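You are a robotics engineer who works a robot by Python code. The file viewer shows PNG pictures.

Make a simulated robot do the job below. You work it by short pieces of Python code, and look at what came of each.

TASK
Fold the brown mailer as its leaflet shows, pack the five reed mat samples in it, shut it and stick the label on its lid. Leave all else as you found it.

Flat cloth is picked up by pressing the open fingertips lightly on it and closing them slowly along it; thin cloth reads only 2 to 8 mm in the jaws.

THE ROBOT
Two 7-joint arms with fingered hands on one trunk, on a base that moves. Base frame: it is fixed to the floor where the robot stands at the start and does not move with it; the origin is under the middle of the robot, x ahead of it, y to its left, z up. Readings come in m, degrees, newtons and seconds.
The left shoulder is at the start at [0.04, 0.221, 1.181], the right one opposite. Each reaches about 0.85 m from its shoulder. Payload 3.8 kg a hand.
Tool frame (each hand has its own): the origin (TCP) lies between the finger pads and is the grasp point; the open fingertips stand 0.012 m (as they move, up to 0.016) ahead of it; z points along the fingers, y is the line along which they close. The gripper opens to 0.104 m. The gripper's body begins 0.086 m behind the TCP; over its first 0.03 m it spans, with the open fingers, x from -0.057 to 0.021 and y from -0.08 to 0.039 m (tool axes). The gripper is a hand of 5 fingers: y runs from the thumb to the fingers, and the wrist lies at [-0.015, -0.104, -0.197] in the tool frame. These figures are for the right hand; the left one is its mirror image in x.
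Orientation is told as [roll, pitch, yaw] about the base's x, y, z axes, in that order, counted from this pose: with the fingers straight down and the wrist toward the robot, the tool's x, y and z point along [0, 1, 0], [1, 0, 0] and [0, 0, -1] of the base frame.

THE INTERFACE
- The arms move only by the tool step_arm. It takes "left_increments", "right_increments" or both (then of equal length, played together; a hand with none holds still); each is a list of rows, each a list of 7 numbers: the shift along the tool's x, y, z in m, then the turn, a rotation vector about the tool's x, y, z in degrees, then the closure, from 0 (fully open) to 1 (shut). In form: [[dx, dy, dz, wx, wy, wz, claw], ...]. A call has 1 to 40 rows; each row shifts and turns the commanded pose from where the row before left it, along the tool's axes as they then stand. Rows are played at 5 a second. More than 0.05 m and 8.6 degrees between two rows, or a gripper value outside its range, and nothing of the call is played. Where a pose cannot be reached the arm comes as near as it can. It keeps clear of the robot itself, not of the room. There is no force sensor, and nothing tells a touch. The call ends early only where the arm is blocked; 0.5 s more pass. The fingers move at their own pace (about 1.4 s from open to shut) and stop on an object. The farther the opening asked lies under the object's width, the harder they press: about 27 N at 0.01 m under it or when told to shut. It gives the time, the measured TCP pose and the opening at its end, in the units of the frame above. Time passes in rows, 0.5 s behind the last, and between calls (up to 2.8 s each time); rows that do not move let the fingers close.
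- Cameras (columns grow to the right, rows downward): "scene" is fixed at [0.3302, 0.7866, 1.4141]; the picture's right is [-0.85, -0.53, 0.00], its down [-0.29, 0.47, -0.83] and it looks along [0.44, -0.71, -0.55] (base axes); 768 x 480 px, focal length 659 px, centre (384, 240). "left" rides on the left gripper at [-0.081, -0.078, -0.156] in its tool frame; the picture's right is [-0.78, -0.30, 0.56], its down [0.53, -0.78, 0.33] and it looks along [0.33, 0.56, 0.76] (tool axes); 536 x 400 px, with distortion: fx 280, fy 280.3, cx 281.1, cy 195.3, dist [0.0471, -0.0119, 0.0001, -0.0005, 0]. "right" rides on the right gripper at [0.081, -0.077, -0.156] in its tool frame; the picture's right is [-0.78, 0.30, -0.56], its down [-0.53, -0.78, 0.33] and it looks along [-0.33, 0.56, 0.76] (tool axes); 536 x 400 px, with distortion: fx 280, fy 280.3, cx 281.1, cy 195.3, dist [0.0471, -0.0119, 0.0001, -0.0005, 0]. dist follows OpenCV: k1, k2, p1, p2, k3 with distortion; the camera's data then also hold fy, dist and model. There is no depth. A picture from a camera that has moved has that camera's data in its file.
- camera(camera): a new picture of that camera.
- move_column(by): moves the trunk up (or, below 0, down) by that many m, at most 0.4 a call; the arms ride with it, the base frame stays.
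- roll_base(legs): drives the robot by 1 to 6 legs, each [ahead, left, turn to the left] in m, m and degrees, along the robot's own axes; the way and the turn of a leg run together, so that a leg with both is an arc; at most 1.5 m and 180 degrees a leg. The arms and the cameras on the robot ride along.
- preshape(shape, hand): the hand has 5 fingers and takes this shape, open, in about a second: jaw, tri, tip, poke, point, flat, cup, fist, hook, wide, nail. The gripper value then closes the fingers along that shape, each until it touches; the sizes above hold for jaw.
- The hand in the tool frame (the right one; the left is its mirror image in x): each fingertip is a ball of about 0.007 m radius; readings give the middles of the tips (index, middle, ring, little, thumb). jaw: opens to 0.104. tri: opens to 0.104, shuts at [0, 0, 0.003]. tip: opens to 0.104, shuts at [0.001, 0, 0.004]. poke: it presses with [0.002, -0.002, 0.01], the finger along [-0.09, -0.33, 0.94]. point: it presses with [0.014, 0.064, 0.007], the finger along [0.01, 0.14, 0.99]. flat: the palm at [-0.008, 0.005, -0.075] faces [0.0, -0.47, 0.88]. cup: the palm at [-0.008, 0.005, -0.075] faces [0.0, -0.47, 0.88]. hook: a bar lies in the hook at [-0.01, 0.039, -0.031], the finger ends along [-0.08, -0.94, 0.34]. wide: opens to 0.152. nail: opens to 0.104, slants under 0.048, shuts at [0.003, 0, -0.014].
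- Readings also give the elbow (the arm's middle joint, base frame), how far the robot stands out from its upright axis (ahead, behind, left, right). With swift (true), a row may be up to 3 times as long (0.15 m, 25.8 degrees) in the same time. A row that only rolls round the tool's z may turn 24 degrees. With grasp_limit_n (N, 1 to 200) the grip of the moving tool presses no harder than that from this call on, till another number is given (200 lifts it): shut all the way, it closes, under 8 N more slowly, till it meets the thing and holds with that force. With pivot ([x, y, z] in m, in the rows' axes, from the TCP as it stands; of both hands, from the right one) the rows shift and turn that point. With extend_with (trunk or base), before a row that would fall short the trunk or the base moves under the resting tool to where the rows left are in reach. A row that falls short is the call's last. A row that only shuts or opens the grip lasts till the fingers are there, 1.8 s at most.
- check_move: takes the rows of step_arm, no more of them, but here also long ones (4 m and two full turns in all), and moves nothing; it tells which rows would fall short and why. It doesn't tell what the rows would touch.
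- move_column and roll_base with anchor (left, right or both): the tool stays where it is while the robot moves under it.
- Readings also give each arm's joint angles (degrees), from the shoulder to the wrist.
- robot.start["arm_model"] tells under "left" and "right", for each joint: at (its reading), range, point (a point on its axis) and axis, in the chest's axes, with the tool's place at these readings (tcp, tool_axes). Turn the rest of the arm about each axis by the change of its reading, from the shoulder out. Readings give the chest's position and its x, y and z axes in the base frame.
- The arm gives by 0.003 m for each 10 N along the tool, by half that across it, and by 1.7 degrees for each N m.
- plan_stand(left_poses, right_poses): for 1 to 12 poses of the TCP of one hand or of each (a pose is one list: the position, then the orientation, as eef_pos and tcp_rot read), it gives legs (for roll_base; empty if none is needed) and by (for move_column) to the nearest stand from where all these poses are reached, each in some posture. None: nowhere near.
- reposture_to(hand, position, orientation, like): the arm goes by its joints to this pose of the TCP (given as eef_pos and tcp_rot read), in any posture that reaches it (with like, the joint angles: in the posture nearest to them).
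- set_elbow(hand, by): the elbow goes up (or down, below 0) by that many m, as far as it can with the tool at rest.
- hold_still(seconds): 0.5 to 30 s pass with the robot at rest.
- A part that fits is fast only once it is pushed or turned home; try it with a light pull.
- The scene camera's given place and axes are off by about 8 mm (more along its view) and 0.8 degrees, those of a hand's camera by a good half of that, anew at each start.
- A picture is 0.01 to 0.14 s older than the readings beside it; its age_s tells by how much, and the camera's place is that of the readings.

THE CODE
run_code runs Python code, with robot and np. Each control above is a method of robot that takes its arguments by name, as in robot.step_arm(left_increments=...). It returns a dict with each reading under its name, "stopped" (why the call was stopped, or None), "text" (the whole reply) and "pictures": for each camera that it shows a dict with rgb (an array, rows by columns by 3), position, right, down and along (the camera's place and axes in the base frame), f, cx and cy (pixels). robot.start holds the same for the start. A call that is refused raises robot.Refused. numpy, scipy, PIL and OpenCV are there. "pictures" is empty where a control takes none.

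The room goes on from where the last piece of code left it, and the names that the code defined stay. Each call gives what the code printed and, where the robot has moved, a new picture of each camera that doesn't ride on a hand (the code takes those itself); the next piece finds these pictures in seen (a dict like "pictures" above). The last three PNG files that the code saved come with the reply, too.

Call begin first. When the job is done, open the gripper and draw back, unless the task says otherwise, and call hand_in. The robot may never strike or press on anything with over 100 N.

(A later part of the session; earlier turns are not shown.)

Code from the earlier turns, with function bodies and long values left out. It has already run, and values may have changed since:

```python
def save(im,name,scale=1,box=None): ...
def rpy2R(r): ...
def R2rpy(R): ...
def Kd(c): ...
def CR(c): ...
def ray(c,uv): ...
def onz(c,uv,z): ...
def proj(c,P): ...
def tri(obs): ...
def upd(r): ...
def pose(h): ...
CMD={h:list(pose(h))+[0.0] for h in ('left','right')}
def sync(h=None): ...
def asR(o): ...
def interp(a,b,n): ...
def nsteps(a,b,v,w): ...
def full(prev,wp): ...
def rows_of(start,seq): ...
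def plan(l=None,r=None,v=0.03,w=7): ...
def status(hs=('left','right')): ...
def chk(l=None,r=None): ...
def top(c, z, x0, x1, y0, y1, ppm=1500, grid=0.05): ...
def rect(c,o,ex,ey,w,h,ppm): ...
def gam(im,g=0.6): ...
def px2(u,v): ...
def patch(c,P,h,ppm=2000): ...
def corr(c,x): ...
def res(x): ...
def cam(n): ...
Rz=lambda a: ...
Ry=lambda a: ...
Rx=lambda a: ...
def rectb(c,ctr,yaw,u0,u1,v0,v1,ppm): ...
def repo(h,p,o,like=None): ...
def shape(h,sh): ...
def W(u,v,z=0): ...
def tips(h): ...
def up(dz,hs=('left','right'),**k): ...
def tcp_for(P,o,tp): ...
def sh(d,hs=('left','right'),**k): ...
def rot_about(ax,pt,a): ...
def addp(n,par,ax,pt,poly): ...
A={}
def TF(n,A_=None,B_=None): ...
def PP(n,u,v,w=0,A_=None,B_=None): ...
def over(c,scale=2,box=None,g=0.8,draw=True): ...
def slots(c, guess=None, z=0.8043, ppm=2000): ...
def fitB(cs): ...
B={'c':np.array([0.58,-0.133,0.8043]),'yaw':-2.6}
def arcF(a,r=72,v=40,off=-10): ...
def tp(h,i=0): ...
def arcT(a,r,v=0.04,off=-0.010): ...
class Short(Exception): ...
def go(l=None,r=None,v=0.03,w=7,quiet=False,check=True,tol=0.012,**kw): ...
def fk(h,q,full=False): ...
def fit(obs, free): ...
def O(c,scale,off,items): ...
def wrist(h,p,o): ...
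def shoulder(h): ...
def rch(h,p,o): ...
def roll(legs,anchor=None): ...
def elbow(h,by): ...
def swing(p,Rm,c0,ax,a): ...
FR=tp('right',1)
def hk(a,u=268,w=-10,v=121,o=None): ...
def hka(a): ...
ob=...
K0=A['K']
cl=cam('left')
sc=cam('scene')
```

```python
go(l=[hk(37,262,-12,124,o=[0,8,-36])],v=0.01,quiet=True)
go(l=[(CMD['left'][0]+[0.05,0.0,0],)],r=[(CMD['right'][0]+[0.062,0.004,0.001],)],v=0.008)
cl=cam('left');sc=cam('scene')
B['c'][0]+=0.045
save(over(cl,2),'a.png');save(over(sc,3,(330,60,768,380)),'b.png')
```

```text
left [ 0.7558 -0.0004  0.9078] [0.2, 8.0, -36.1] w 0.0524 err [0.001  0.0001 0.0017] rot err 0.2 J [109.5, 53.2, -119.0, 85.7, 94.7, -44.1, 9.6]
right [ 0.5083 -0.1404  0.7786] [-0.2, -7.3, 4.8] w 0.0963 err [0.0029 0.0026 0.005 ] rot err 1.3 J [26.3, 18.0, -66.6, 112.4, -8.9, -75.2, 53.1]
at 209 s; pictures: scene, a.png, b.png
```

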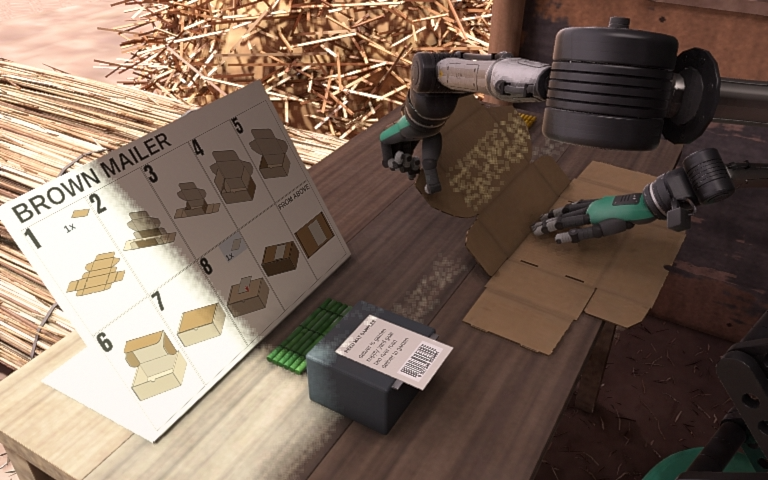

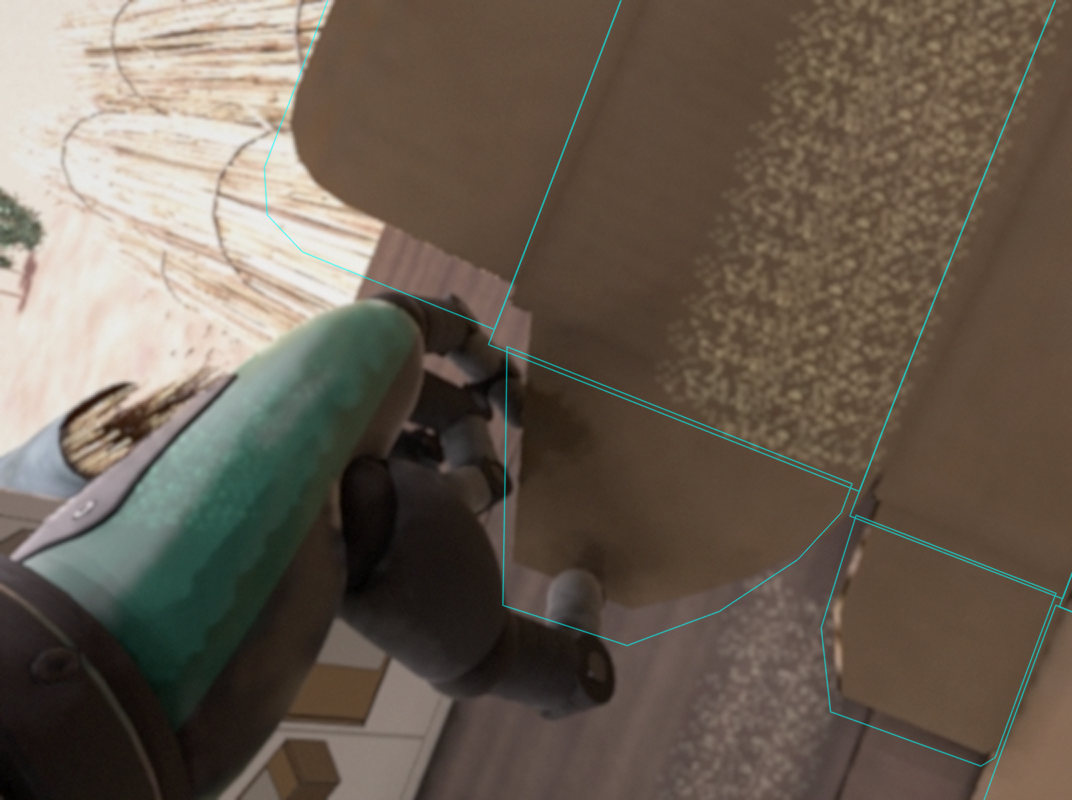

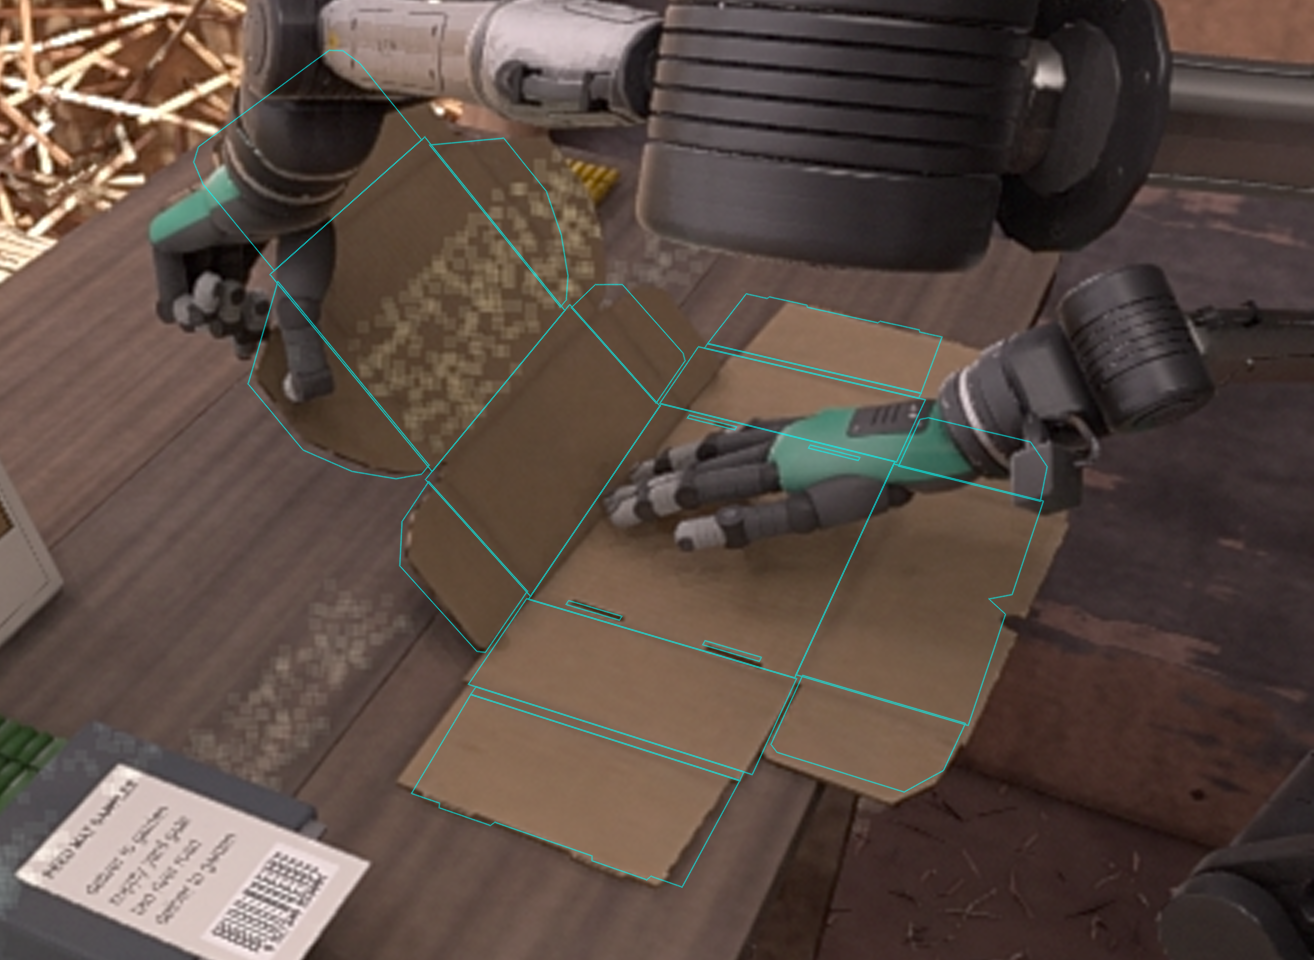

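```python
ob=O(cl,2,(0,0),[('eKL',135.5,178.5,843,695),('DL',212,179,630,607),('lid',288.5,105,513,308),('lid',155,105,876,497)])
ob+=O(sc,3,(330,60),[('base',-36.5,110,733,655),('base',36.5,110,596,612),('eFL',-136,178.5,892,804),('IL',-64,289,661,885),('IL',64,289,398,781),('IR',64,-289,786,305),('F',-143,0,1005,631)])
fit(ob,['x','y','yaw','K','lid'])
print(np.linalg.inv(TF('lid'))@np.r_[tips('left')[0],1])
oR=[0,-17,2]
go(r=[(CMD['right'][0]+[-0.005,0,0.02],),(tcp_for(W(0.03,0.0,0.02),oR,FR),oR)],v=0.012)
sync('right')
go(r=[(tcp_for(W(0.03,0.0,0.004),oR,FR),oR)],v=0.008);print(tips('right'))
go(r=[(tcp_for(W(0.03,0.0,-0.016),oR,FR),oR)],v=0.005,tol=0.02);print(tips('right'))
cl=cam('left');sc=cam('scene')
save(over(cl,2),'a.png');save(over(sc,3,(330,60,768,380)),'b.png')
```

```text
{'x': 54.49, 'y': -15.49, 'yaw': -0.51, 'K': 42.07, 'lid': -6.55} res [ 3.7  0.5  1.1 10.6  0.6  1.   0.8  1.3  1.1  1.4  5.5]
[ 0.2702  0.1364 -0.0175  1.    ]
right [ 0.4802 -0.1462  0.7786] [-0.1, -18.4, 2.0] w 0.0963 err [0.002  0.0013 0.0033] rot err 1.4 J [19.5, 23.2, -71.9, 117.2, -28.4, -70.8, 64.2]
right [ 0.4764 -0.1468  0.7608] [-0.2, -17.1, 2.0] w 0.0963 err [-0.0018  0.0007  0.0015] rot err 0.2 J [18.7, 23.3, -71.8, 115.0, -28.2, -69.2, 65.0]
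[[ 0.5607 -0.1317  0.8131]
 [ 0.5717 -0.1532  0.8084]
 [ 0.5638 -0.1766  0.8135]
 [ 0.5393 -0.1989  0.8172]
 [ 0.5143 -0.1046  0.8228]]
right [ 0.4784 -0.1468  0.7485] [-0.1, -19.5, 1.8] w 0.0002 err [0.0002 0.0007 0.0092] rot err 2.5 J [18.5, 23.5, -73.3, 112.1, -32.4, -66.4, 68.9]
[[ 0.5624 -0.1313  0.8094]
 [ 0.5739 -0.1555  0.8082]
 [ 0.5659 -0.1771  0.8093]
 [ 0.5393 -0.1998  0.8085]
 [ 0.5138 -0.1049  0.8121]]
at 213 s; pictures: scene, a.png, b.png
```

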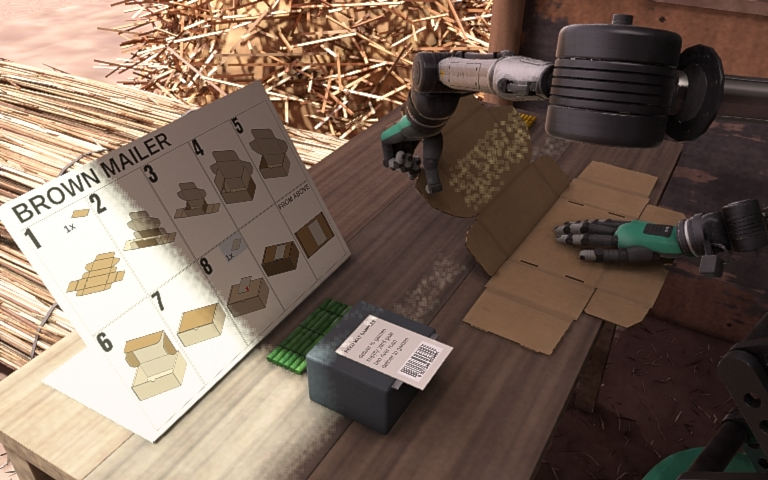

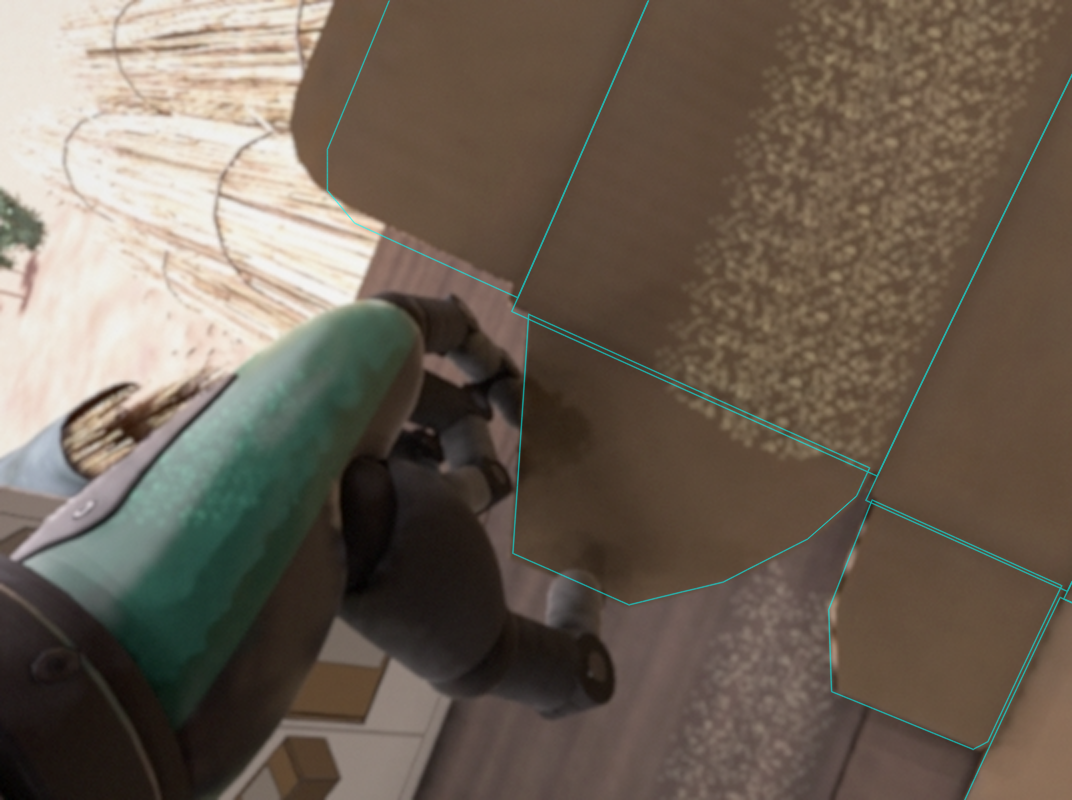

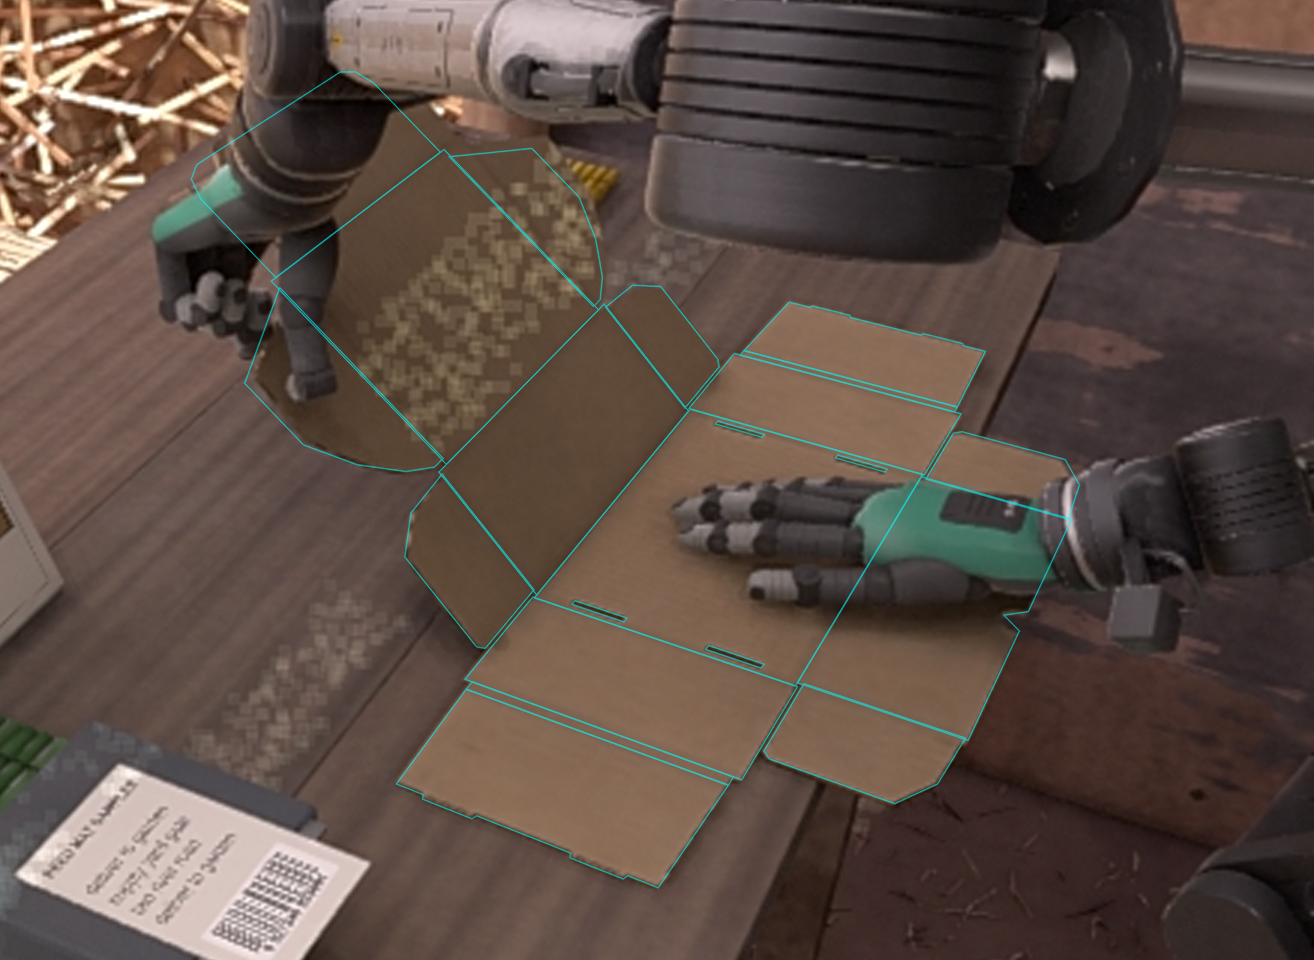

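```python
sh([0,0,-0.008],('right',),tol=0.03)
def hka(a): return hk(a,262,-9,121,o=[0,8-(a-60)*0.03,-34-max(0,a-60)*0.4])
print([(a,rch('left',*hka(a))) for a in range(60,150,10)])
go(l=[hk(36,262,-12,121,o=[0,8,-34])]+[hka(a) for a in range(42,108,5)],v=0.02)
A['K']=102;A['lid']=9
cl=cam('left');sc=cam('scene')
save(over(cl,2),'a.png');save(over(sc,3,(330,60,768,380)),'b.png')
```

```text
right [ 0.479  -0.1457  0.7481] [-0.4, -20.9, 1.9] w 0.0002 err [0.0008 0.0018 0.0168] rot err 3.9 J [18.0, 23.4, -73.6, 111.3, -34.9, -65.4, 70.2]
[(60, 0.43), (70, 0.404), (80, 0.376), (90, 0.348), (100, 0.32), (110, 0.293), (120, 0.269), (130, 0.249), (140, 0.236)]
left [ 0.5464 -0.0076  0.9824] [0.1, 6.4, -52.6] w 0.0522 err [0.0011 0.0005 0.001 ] rot err 0.3 J [123.3, 82.7, -117.2, 133.5, 85.6, -58.0, 13.5]
at 218 s; pictures: scene, a.png, b.png
```

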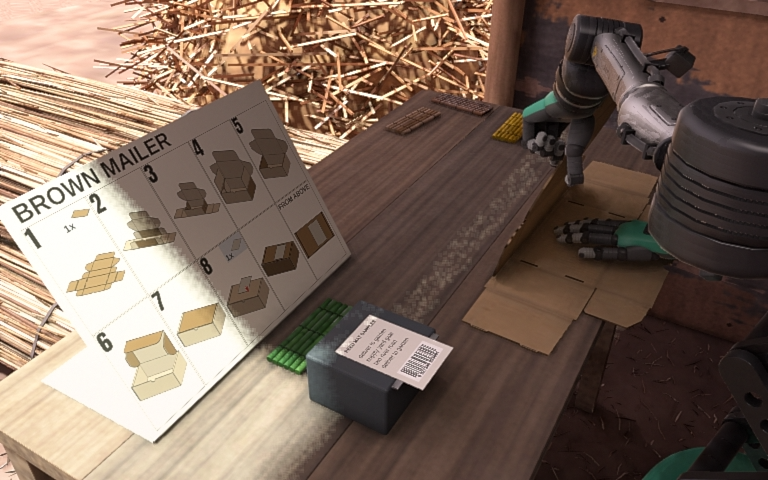

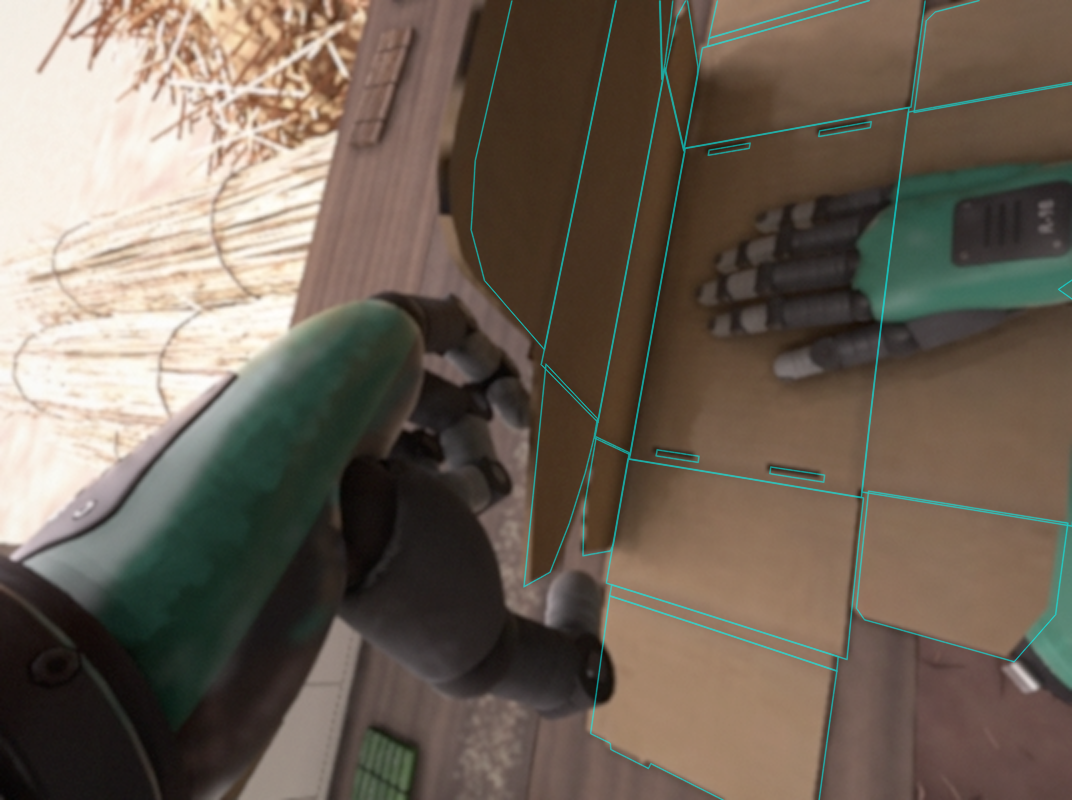

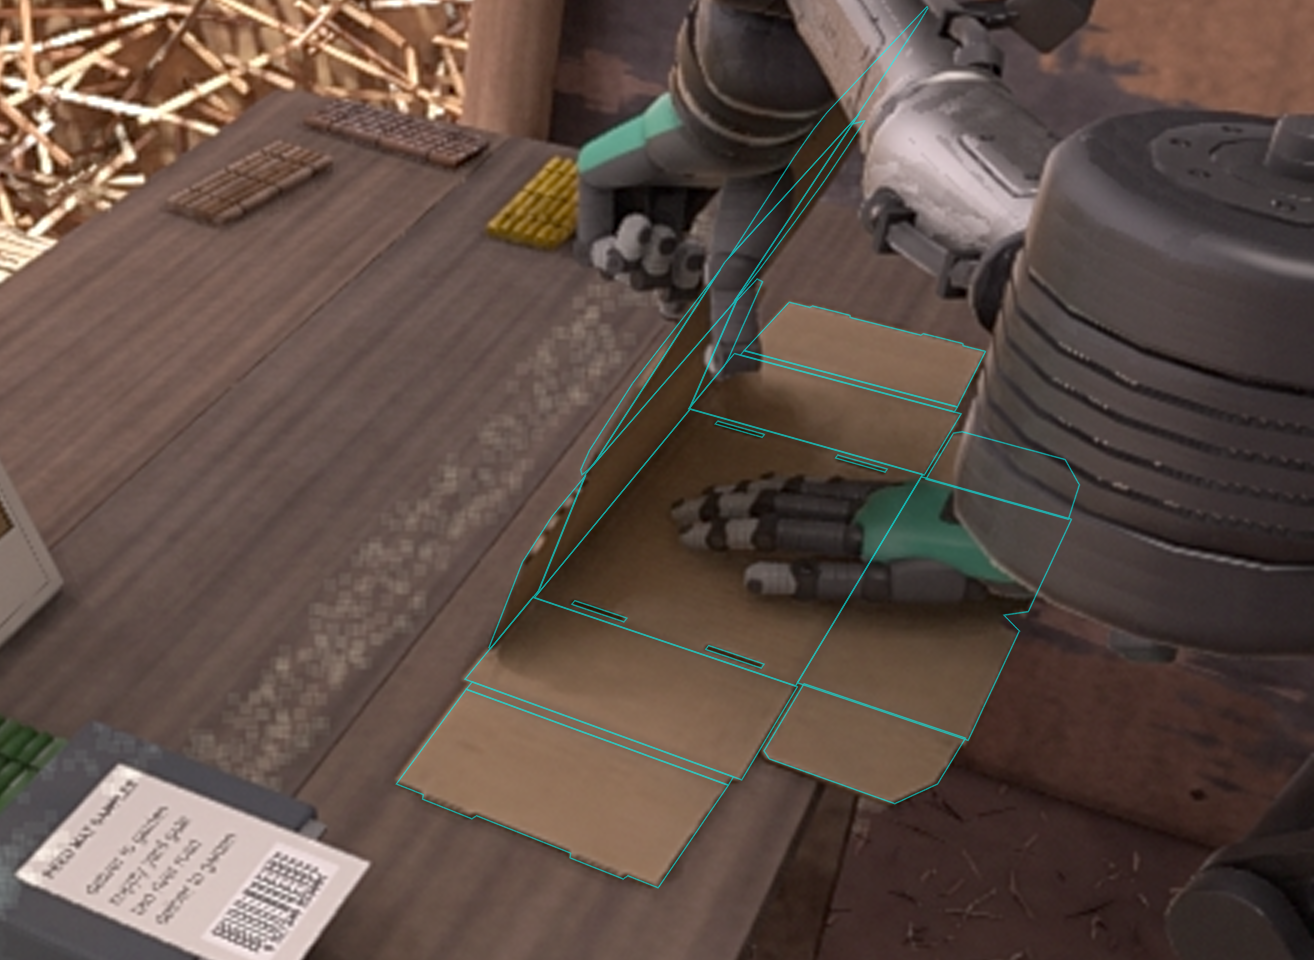

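```python
def roll(legs,anchor=None):
    kw=dict(legs=legs)
    if anchor: kw['anchor']=anchor
    r_=upd(robot.roll_base(**kw));print('roll',r_['stopped'],r_['robot x, y, heading'])
    for h in ('left','right'):
        if anchor not in (h,'both'): sync(h)
    status()
roll([[-0.09,-0.02,0]],'both')
def hka(a): return hk(a,258,-9,121,o=[0,7+(a-105)*0.3,-52])
print([(a,rch('left',*hka(a))) for a in range(110,150,10)])
go(l=[hka(a) for a in range(111,136,4)],v=0.02)
A['K']=130;A['lid']=9
cl=cam('left');sc=cam('scene')
save(over(cl,2),'a.png');save(over(sc,3,(330,60,768,380)),'b.png')
```

```text
roll None [0.0251, -0.1194, -14.3]
left [ 0.5472 -0.0085  0.9831] [0.1, 6.3, -52.6] w 0.0523 err [ 0.0019 -0.0004  0.0017] rot err 0.4 J [122.4, 69.7, -118.7, 113.1, 95.3, -52.7, 2.8]
right [ 0.482  -0.1474  0.7499] [-0.4, -21.7, 2.0] w 0.0 err [0.0038 0.0001 0.0186] rot err 4.7 J [27.1, 15.9, -68.6, 97.6, -26.3, -58.4, 66.5]
[(110, 0.388), (120, 0.365), (130, 0.346), (140, 0.332)]
left [ 0.468  -0.0079  0.94  ] [0.3, 15.9, -51.9] w 0.053 err [ 0.0017 -0.0009  0.0016] rot err 0.3 J [120.5, 71.8, -120.9, 126.0, 85.5, -59.3, 16.3]
at 224 s; pictures: scene, a.png, b.png
```

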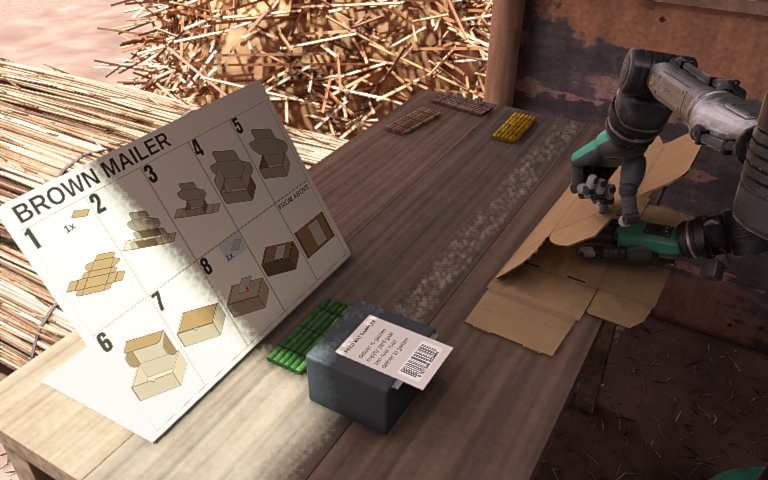

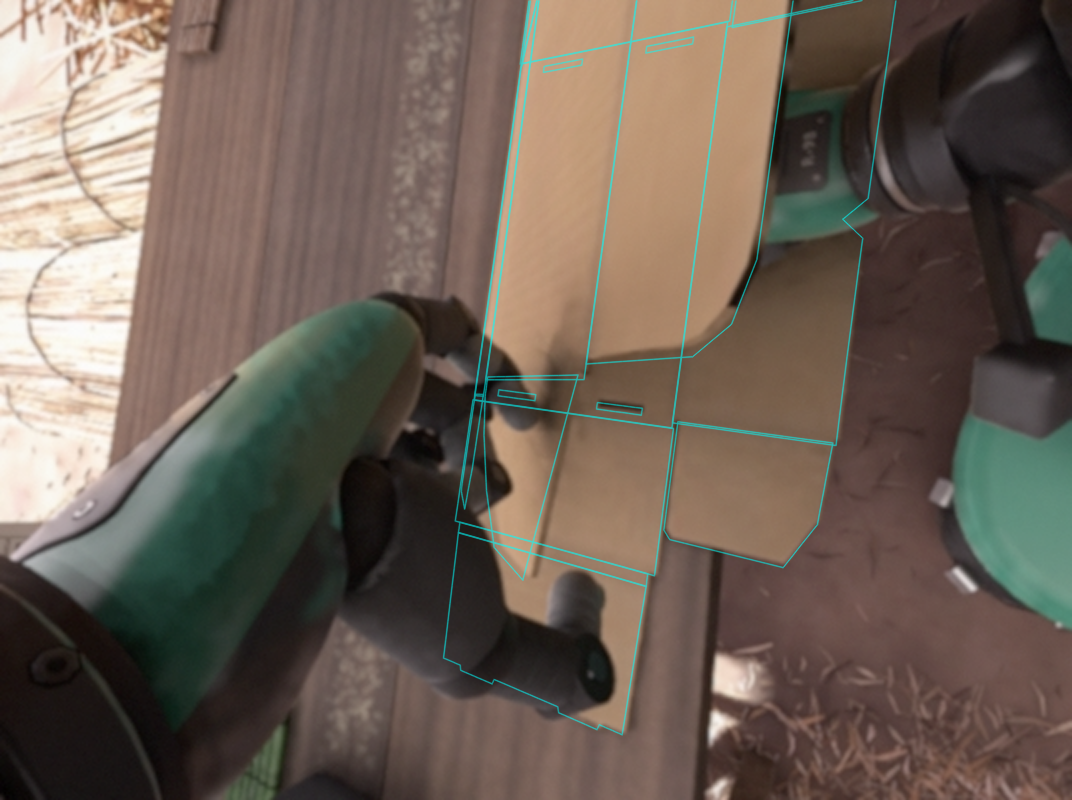

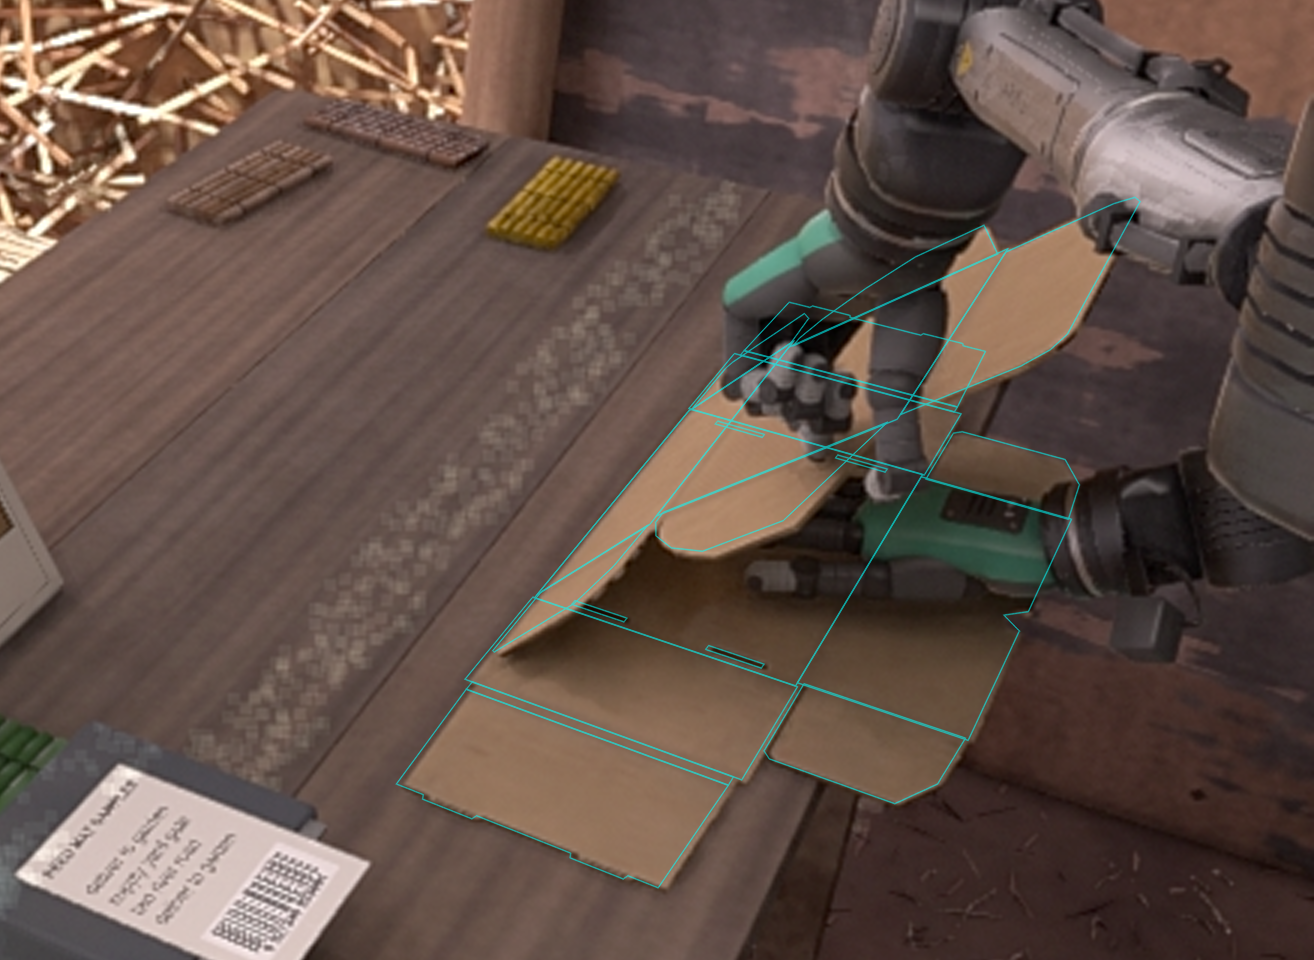

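```python
def hka(a): return hk(a,260,-10,122,o=[0,7+max(0,a-105)*0.3,-52+max(0,105-a)*0.4])
go(l=[hka(a) for a in range(130,77,-4)],v=0.02)
A['K']=88;A['lid']=3
cl=cam('left');sc=cam('scene')
save(over(cl,2),'a.png');save(over(sc,3,(330,60,768,380)),'b.png')
```

```text
left [ 0.6394 -0.0125  0.9837] [0.0, 7.0, -41.1] w 0.0525 err [ 0.002  -0.0001  0.0026] rot err 0.1 J [116.4, 56.9, -115.6, 92.6, 97.3, -51.7, 6.9]
at 227 s; pictures: scene, a.png, b.png
```

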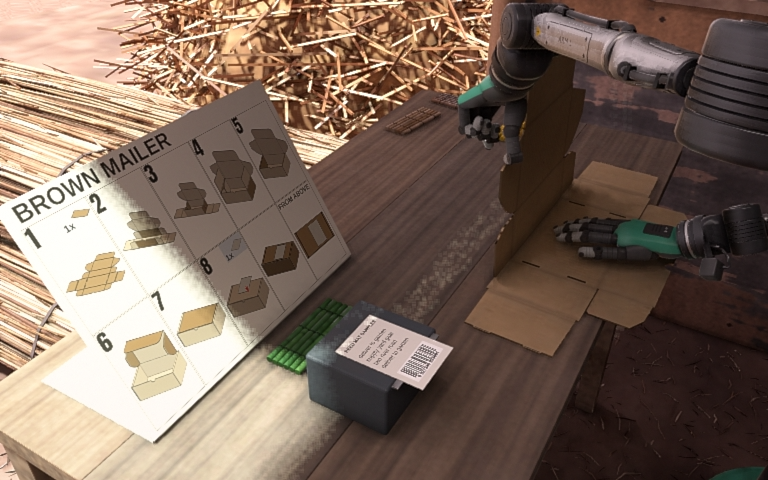

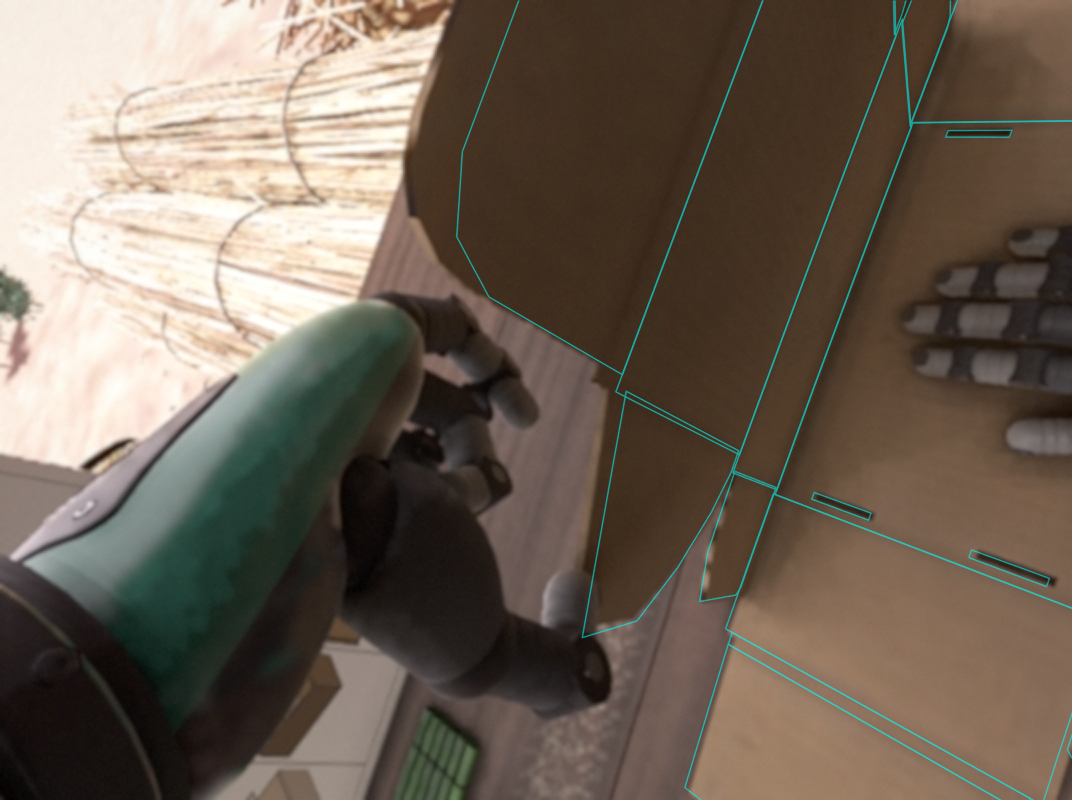

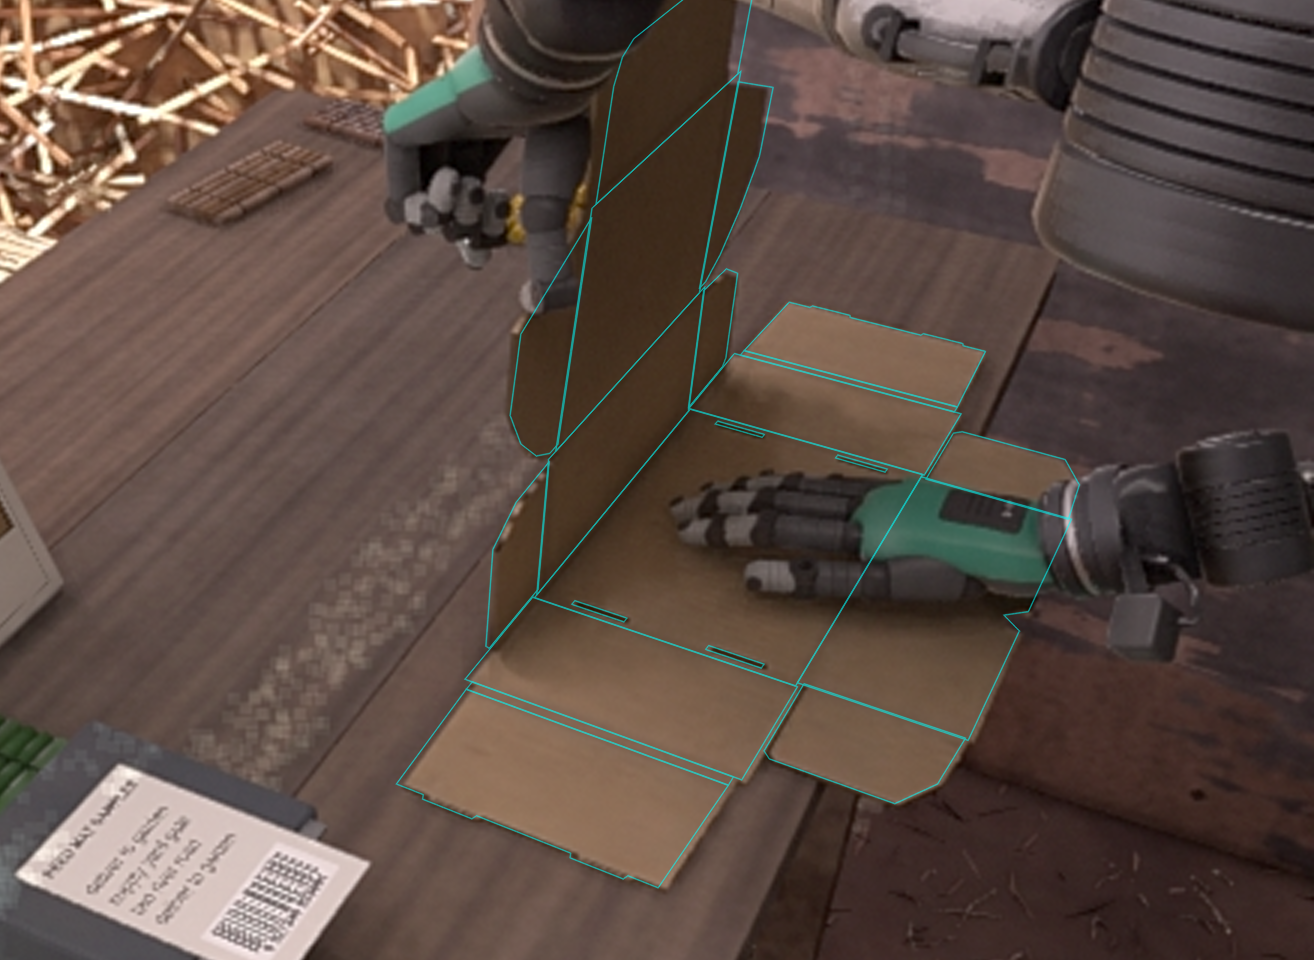

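```python
go(l=[(CMD['left'][0]+[-0.005,0.02,0.03],),([0.60,0.10,1.0],[0,0,-50])],v=0.02)
cl=cam('left');sc=cam('scene')
upd(robot.hold_still(seconds=15))
cl2=cam('left')
save(np.hstack([over(cl,2,(200,0,536,400)),over(cl2,2,(200,0,536,400))]),'a.png');save(over(sc,3,(330,60,768,380)),'b.png')
```

```text
left [0.6005 0.099  1.0004] [0.2, -0.3, -50.0] w 0.0518 err [ 0.0005 -0.001   0.0004] rot err 0.4 J [120.8, 81.6, -114.4, 102.0, 105.5, -54.0, -20.3]
at 244 s; pictures: scene, a.png, b.png
```

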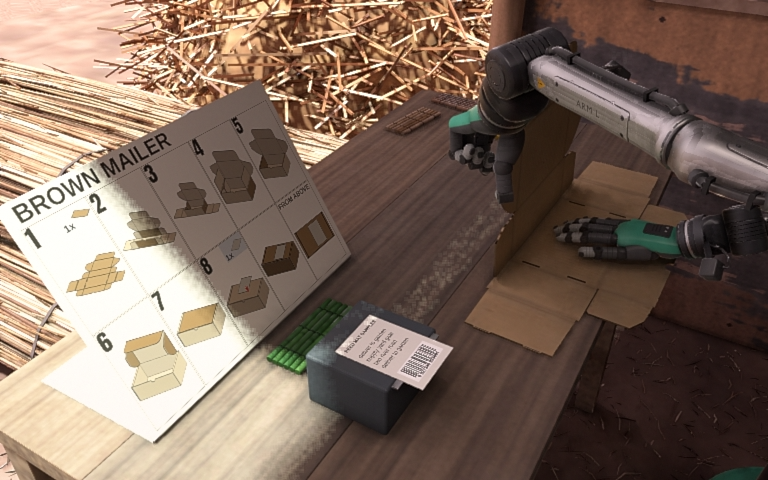

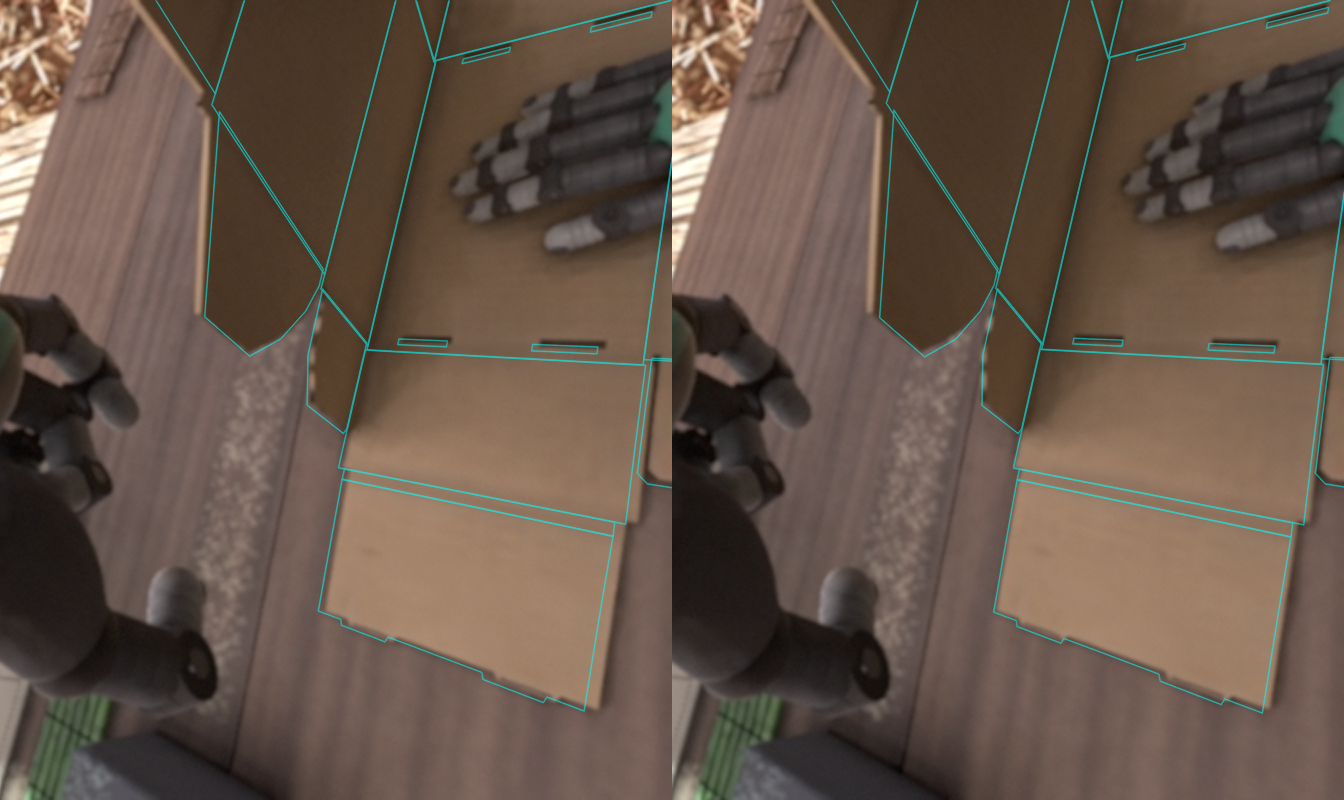

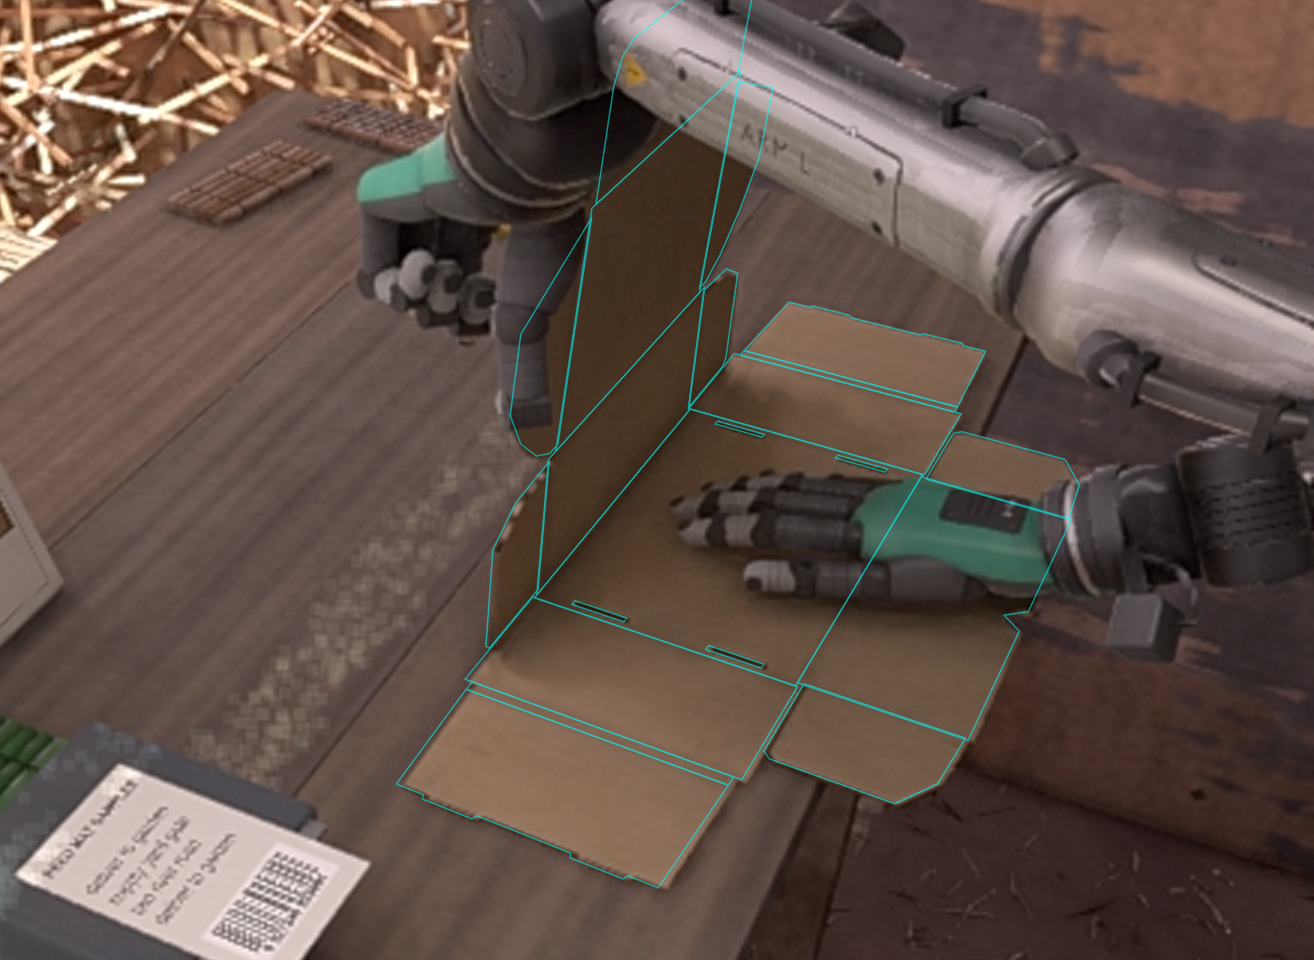

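```python
A['K']=87.5;A['lid']=2
go(r=[(CMD['right'][0]+[0,0,0.045],)],v=0.01,tol=0.03)
oR=[0,-25,12]
go(r=[(tcp_for(W(-0.10,-0.02,0.045),oR,FR),oR),(tcp_for(W(-0.185,-0.02,0.04),oR,FR),)],v=0.025,tol=0.03)
shape('left','poke');PL=tp('left');print(PL)
oL=Ry(-5)@rpy2R([0,0,-90])
go(l=[([0.52,0.08,0.96],[0,0,-75]),(tcp_for(W(-0.01,0.10,0.09),oL,PL),oL)])
cl=cam('left');sc=cam('scene');fitB([cl])
save(over(cl,2),'a.png');save(over(sc,3,(330,60,768,380)),'b.png')
```

```text
right [ 0.4786 -0.1473  0.7932] [-0.2, -21.7, 2.1] w 0.0001 err [0.0004 0.0002 0.0169] rot err 4.7 J [27.8, 16.9, -66.8, 105.6, -22.6, -64.2, 61.4]
right [ 0.2728 -0.18    0.7836] [-1.1, -29.4, 12.5] w 0.0001 err [0.002  0.0009 0.0013] rot err 4.5 J [4.7, 46.9, -78.8, 131.8, -58.0, -57.2, 78.8]
[-0.0017  0.0034  0.0037]
left [ 0.5391 -0.054   0.8991] [5.2, 0.2, -89.9] w 0.0 err [ 0.0019 -0.0026  0.001 ] rot err 0.3 J [107.6, 62.7, -118.0, 104.7, 116.7, -40.9, -52.0]
B {'c': array([ 0.5443, -0.1592,  0.8043]), 'yaw': np.float64(-0.17828242455254936), 'pitch': 0, 'roll': 0} ['Lf', 'Lb', 'Rf', 'Rb'] res 0.0015
at 253 s; pictures: scene, a.png, b.png
```

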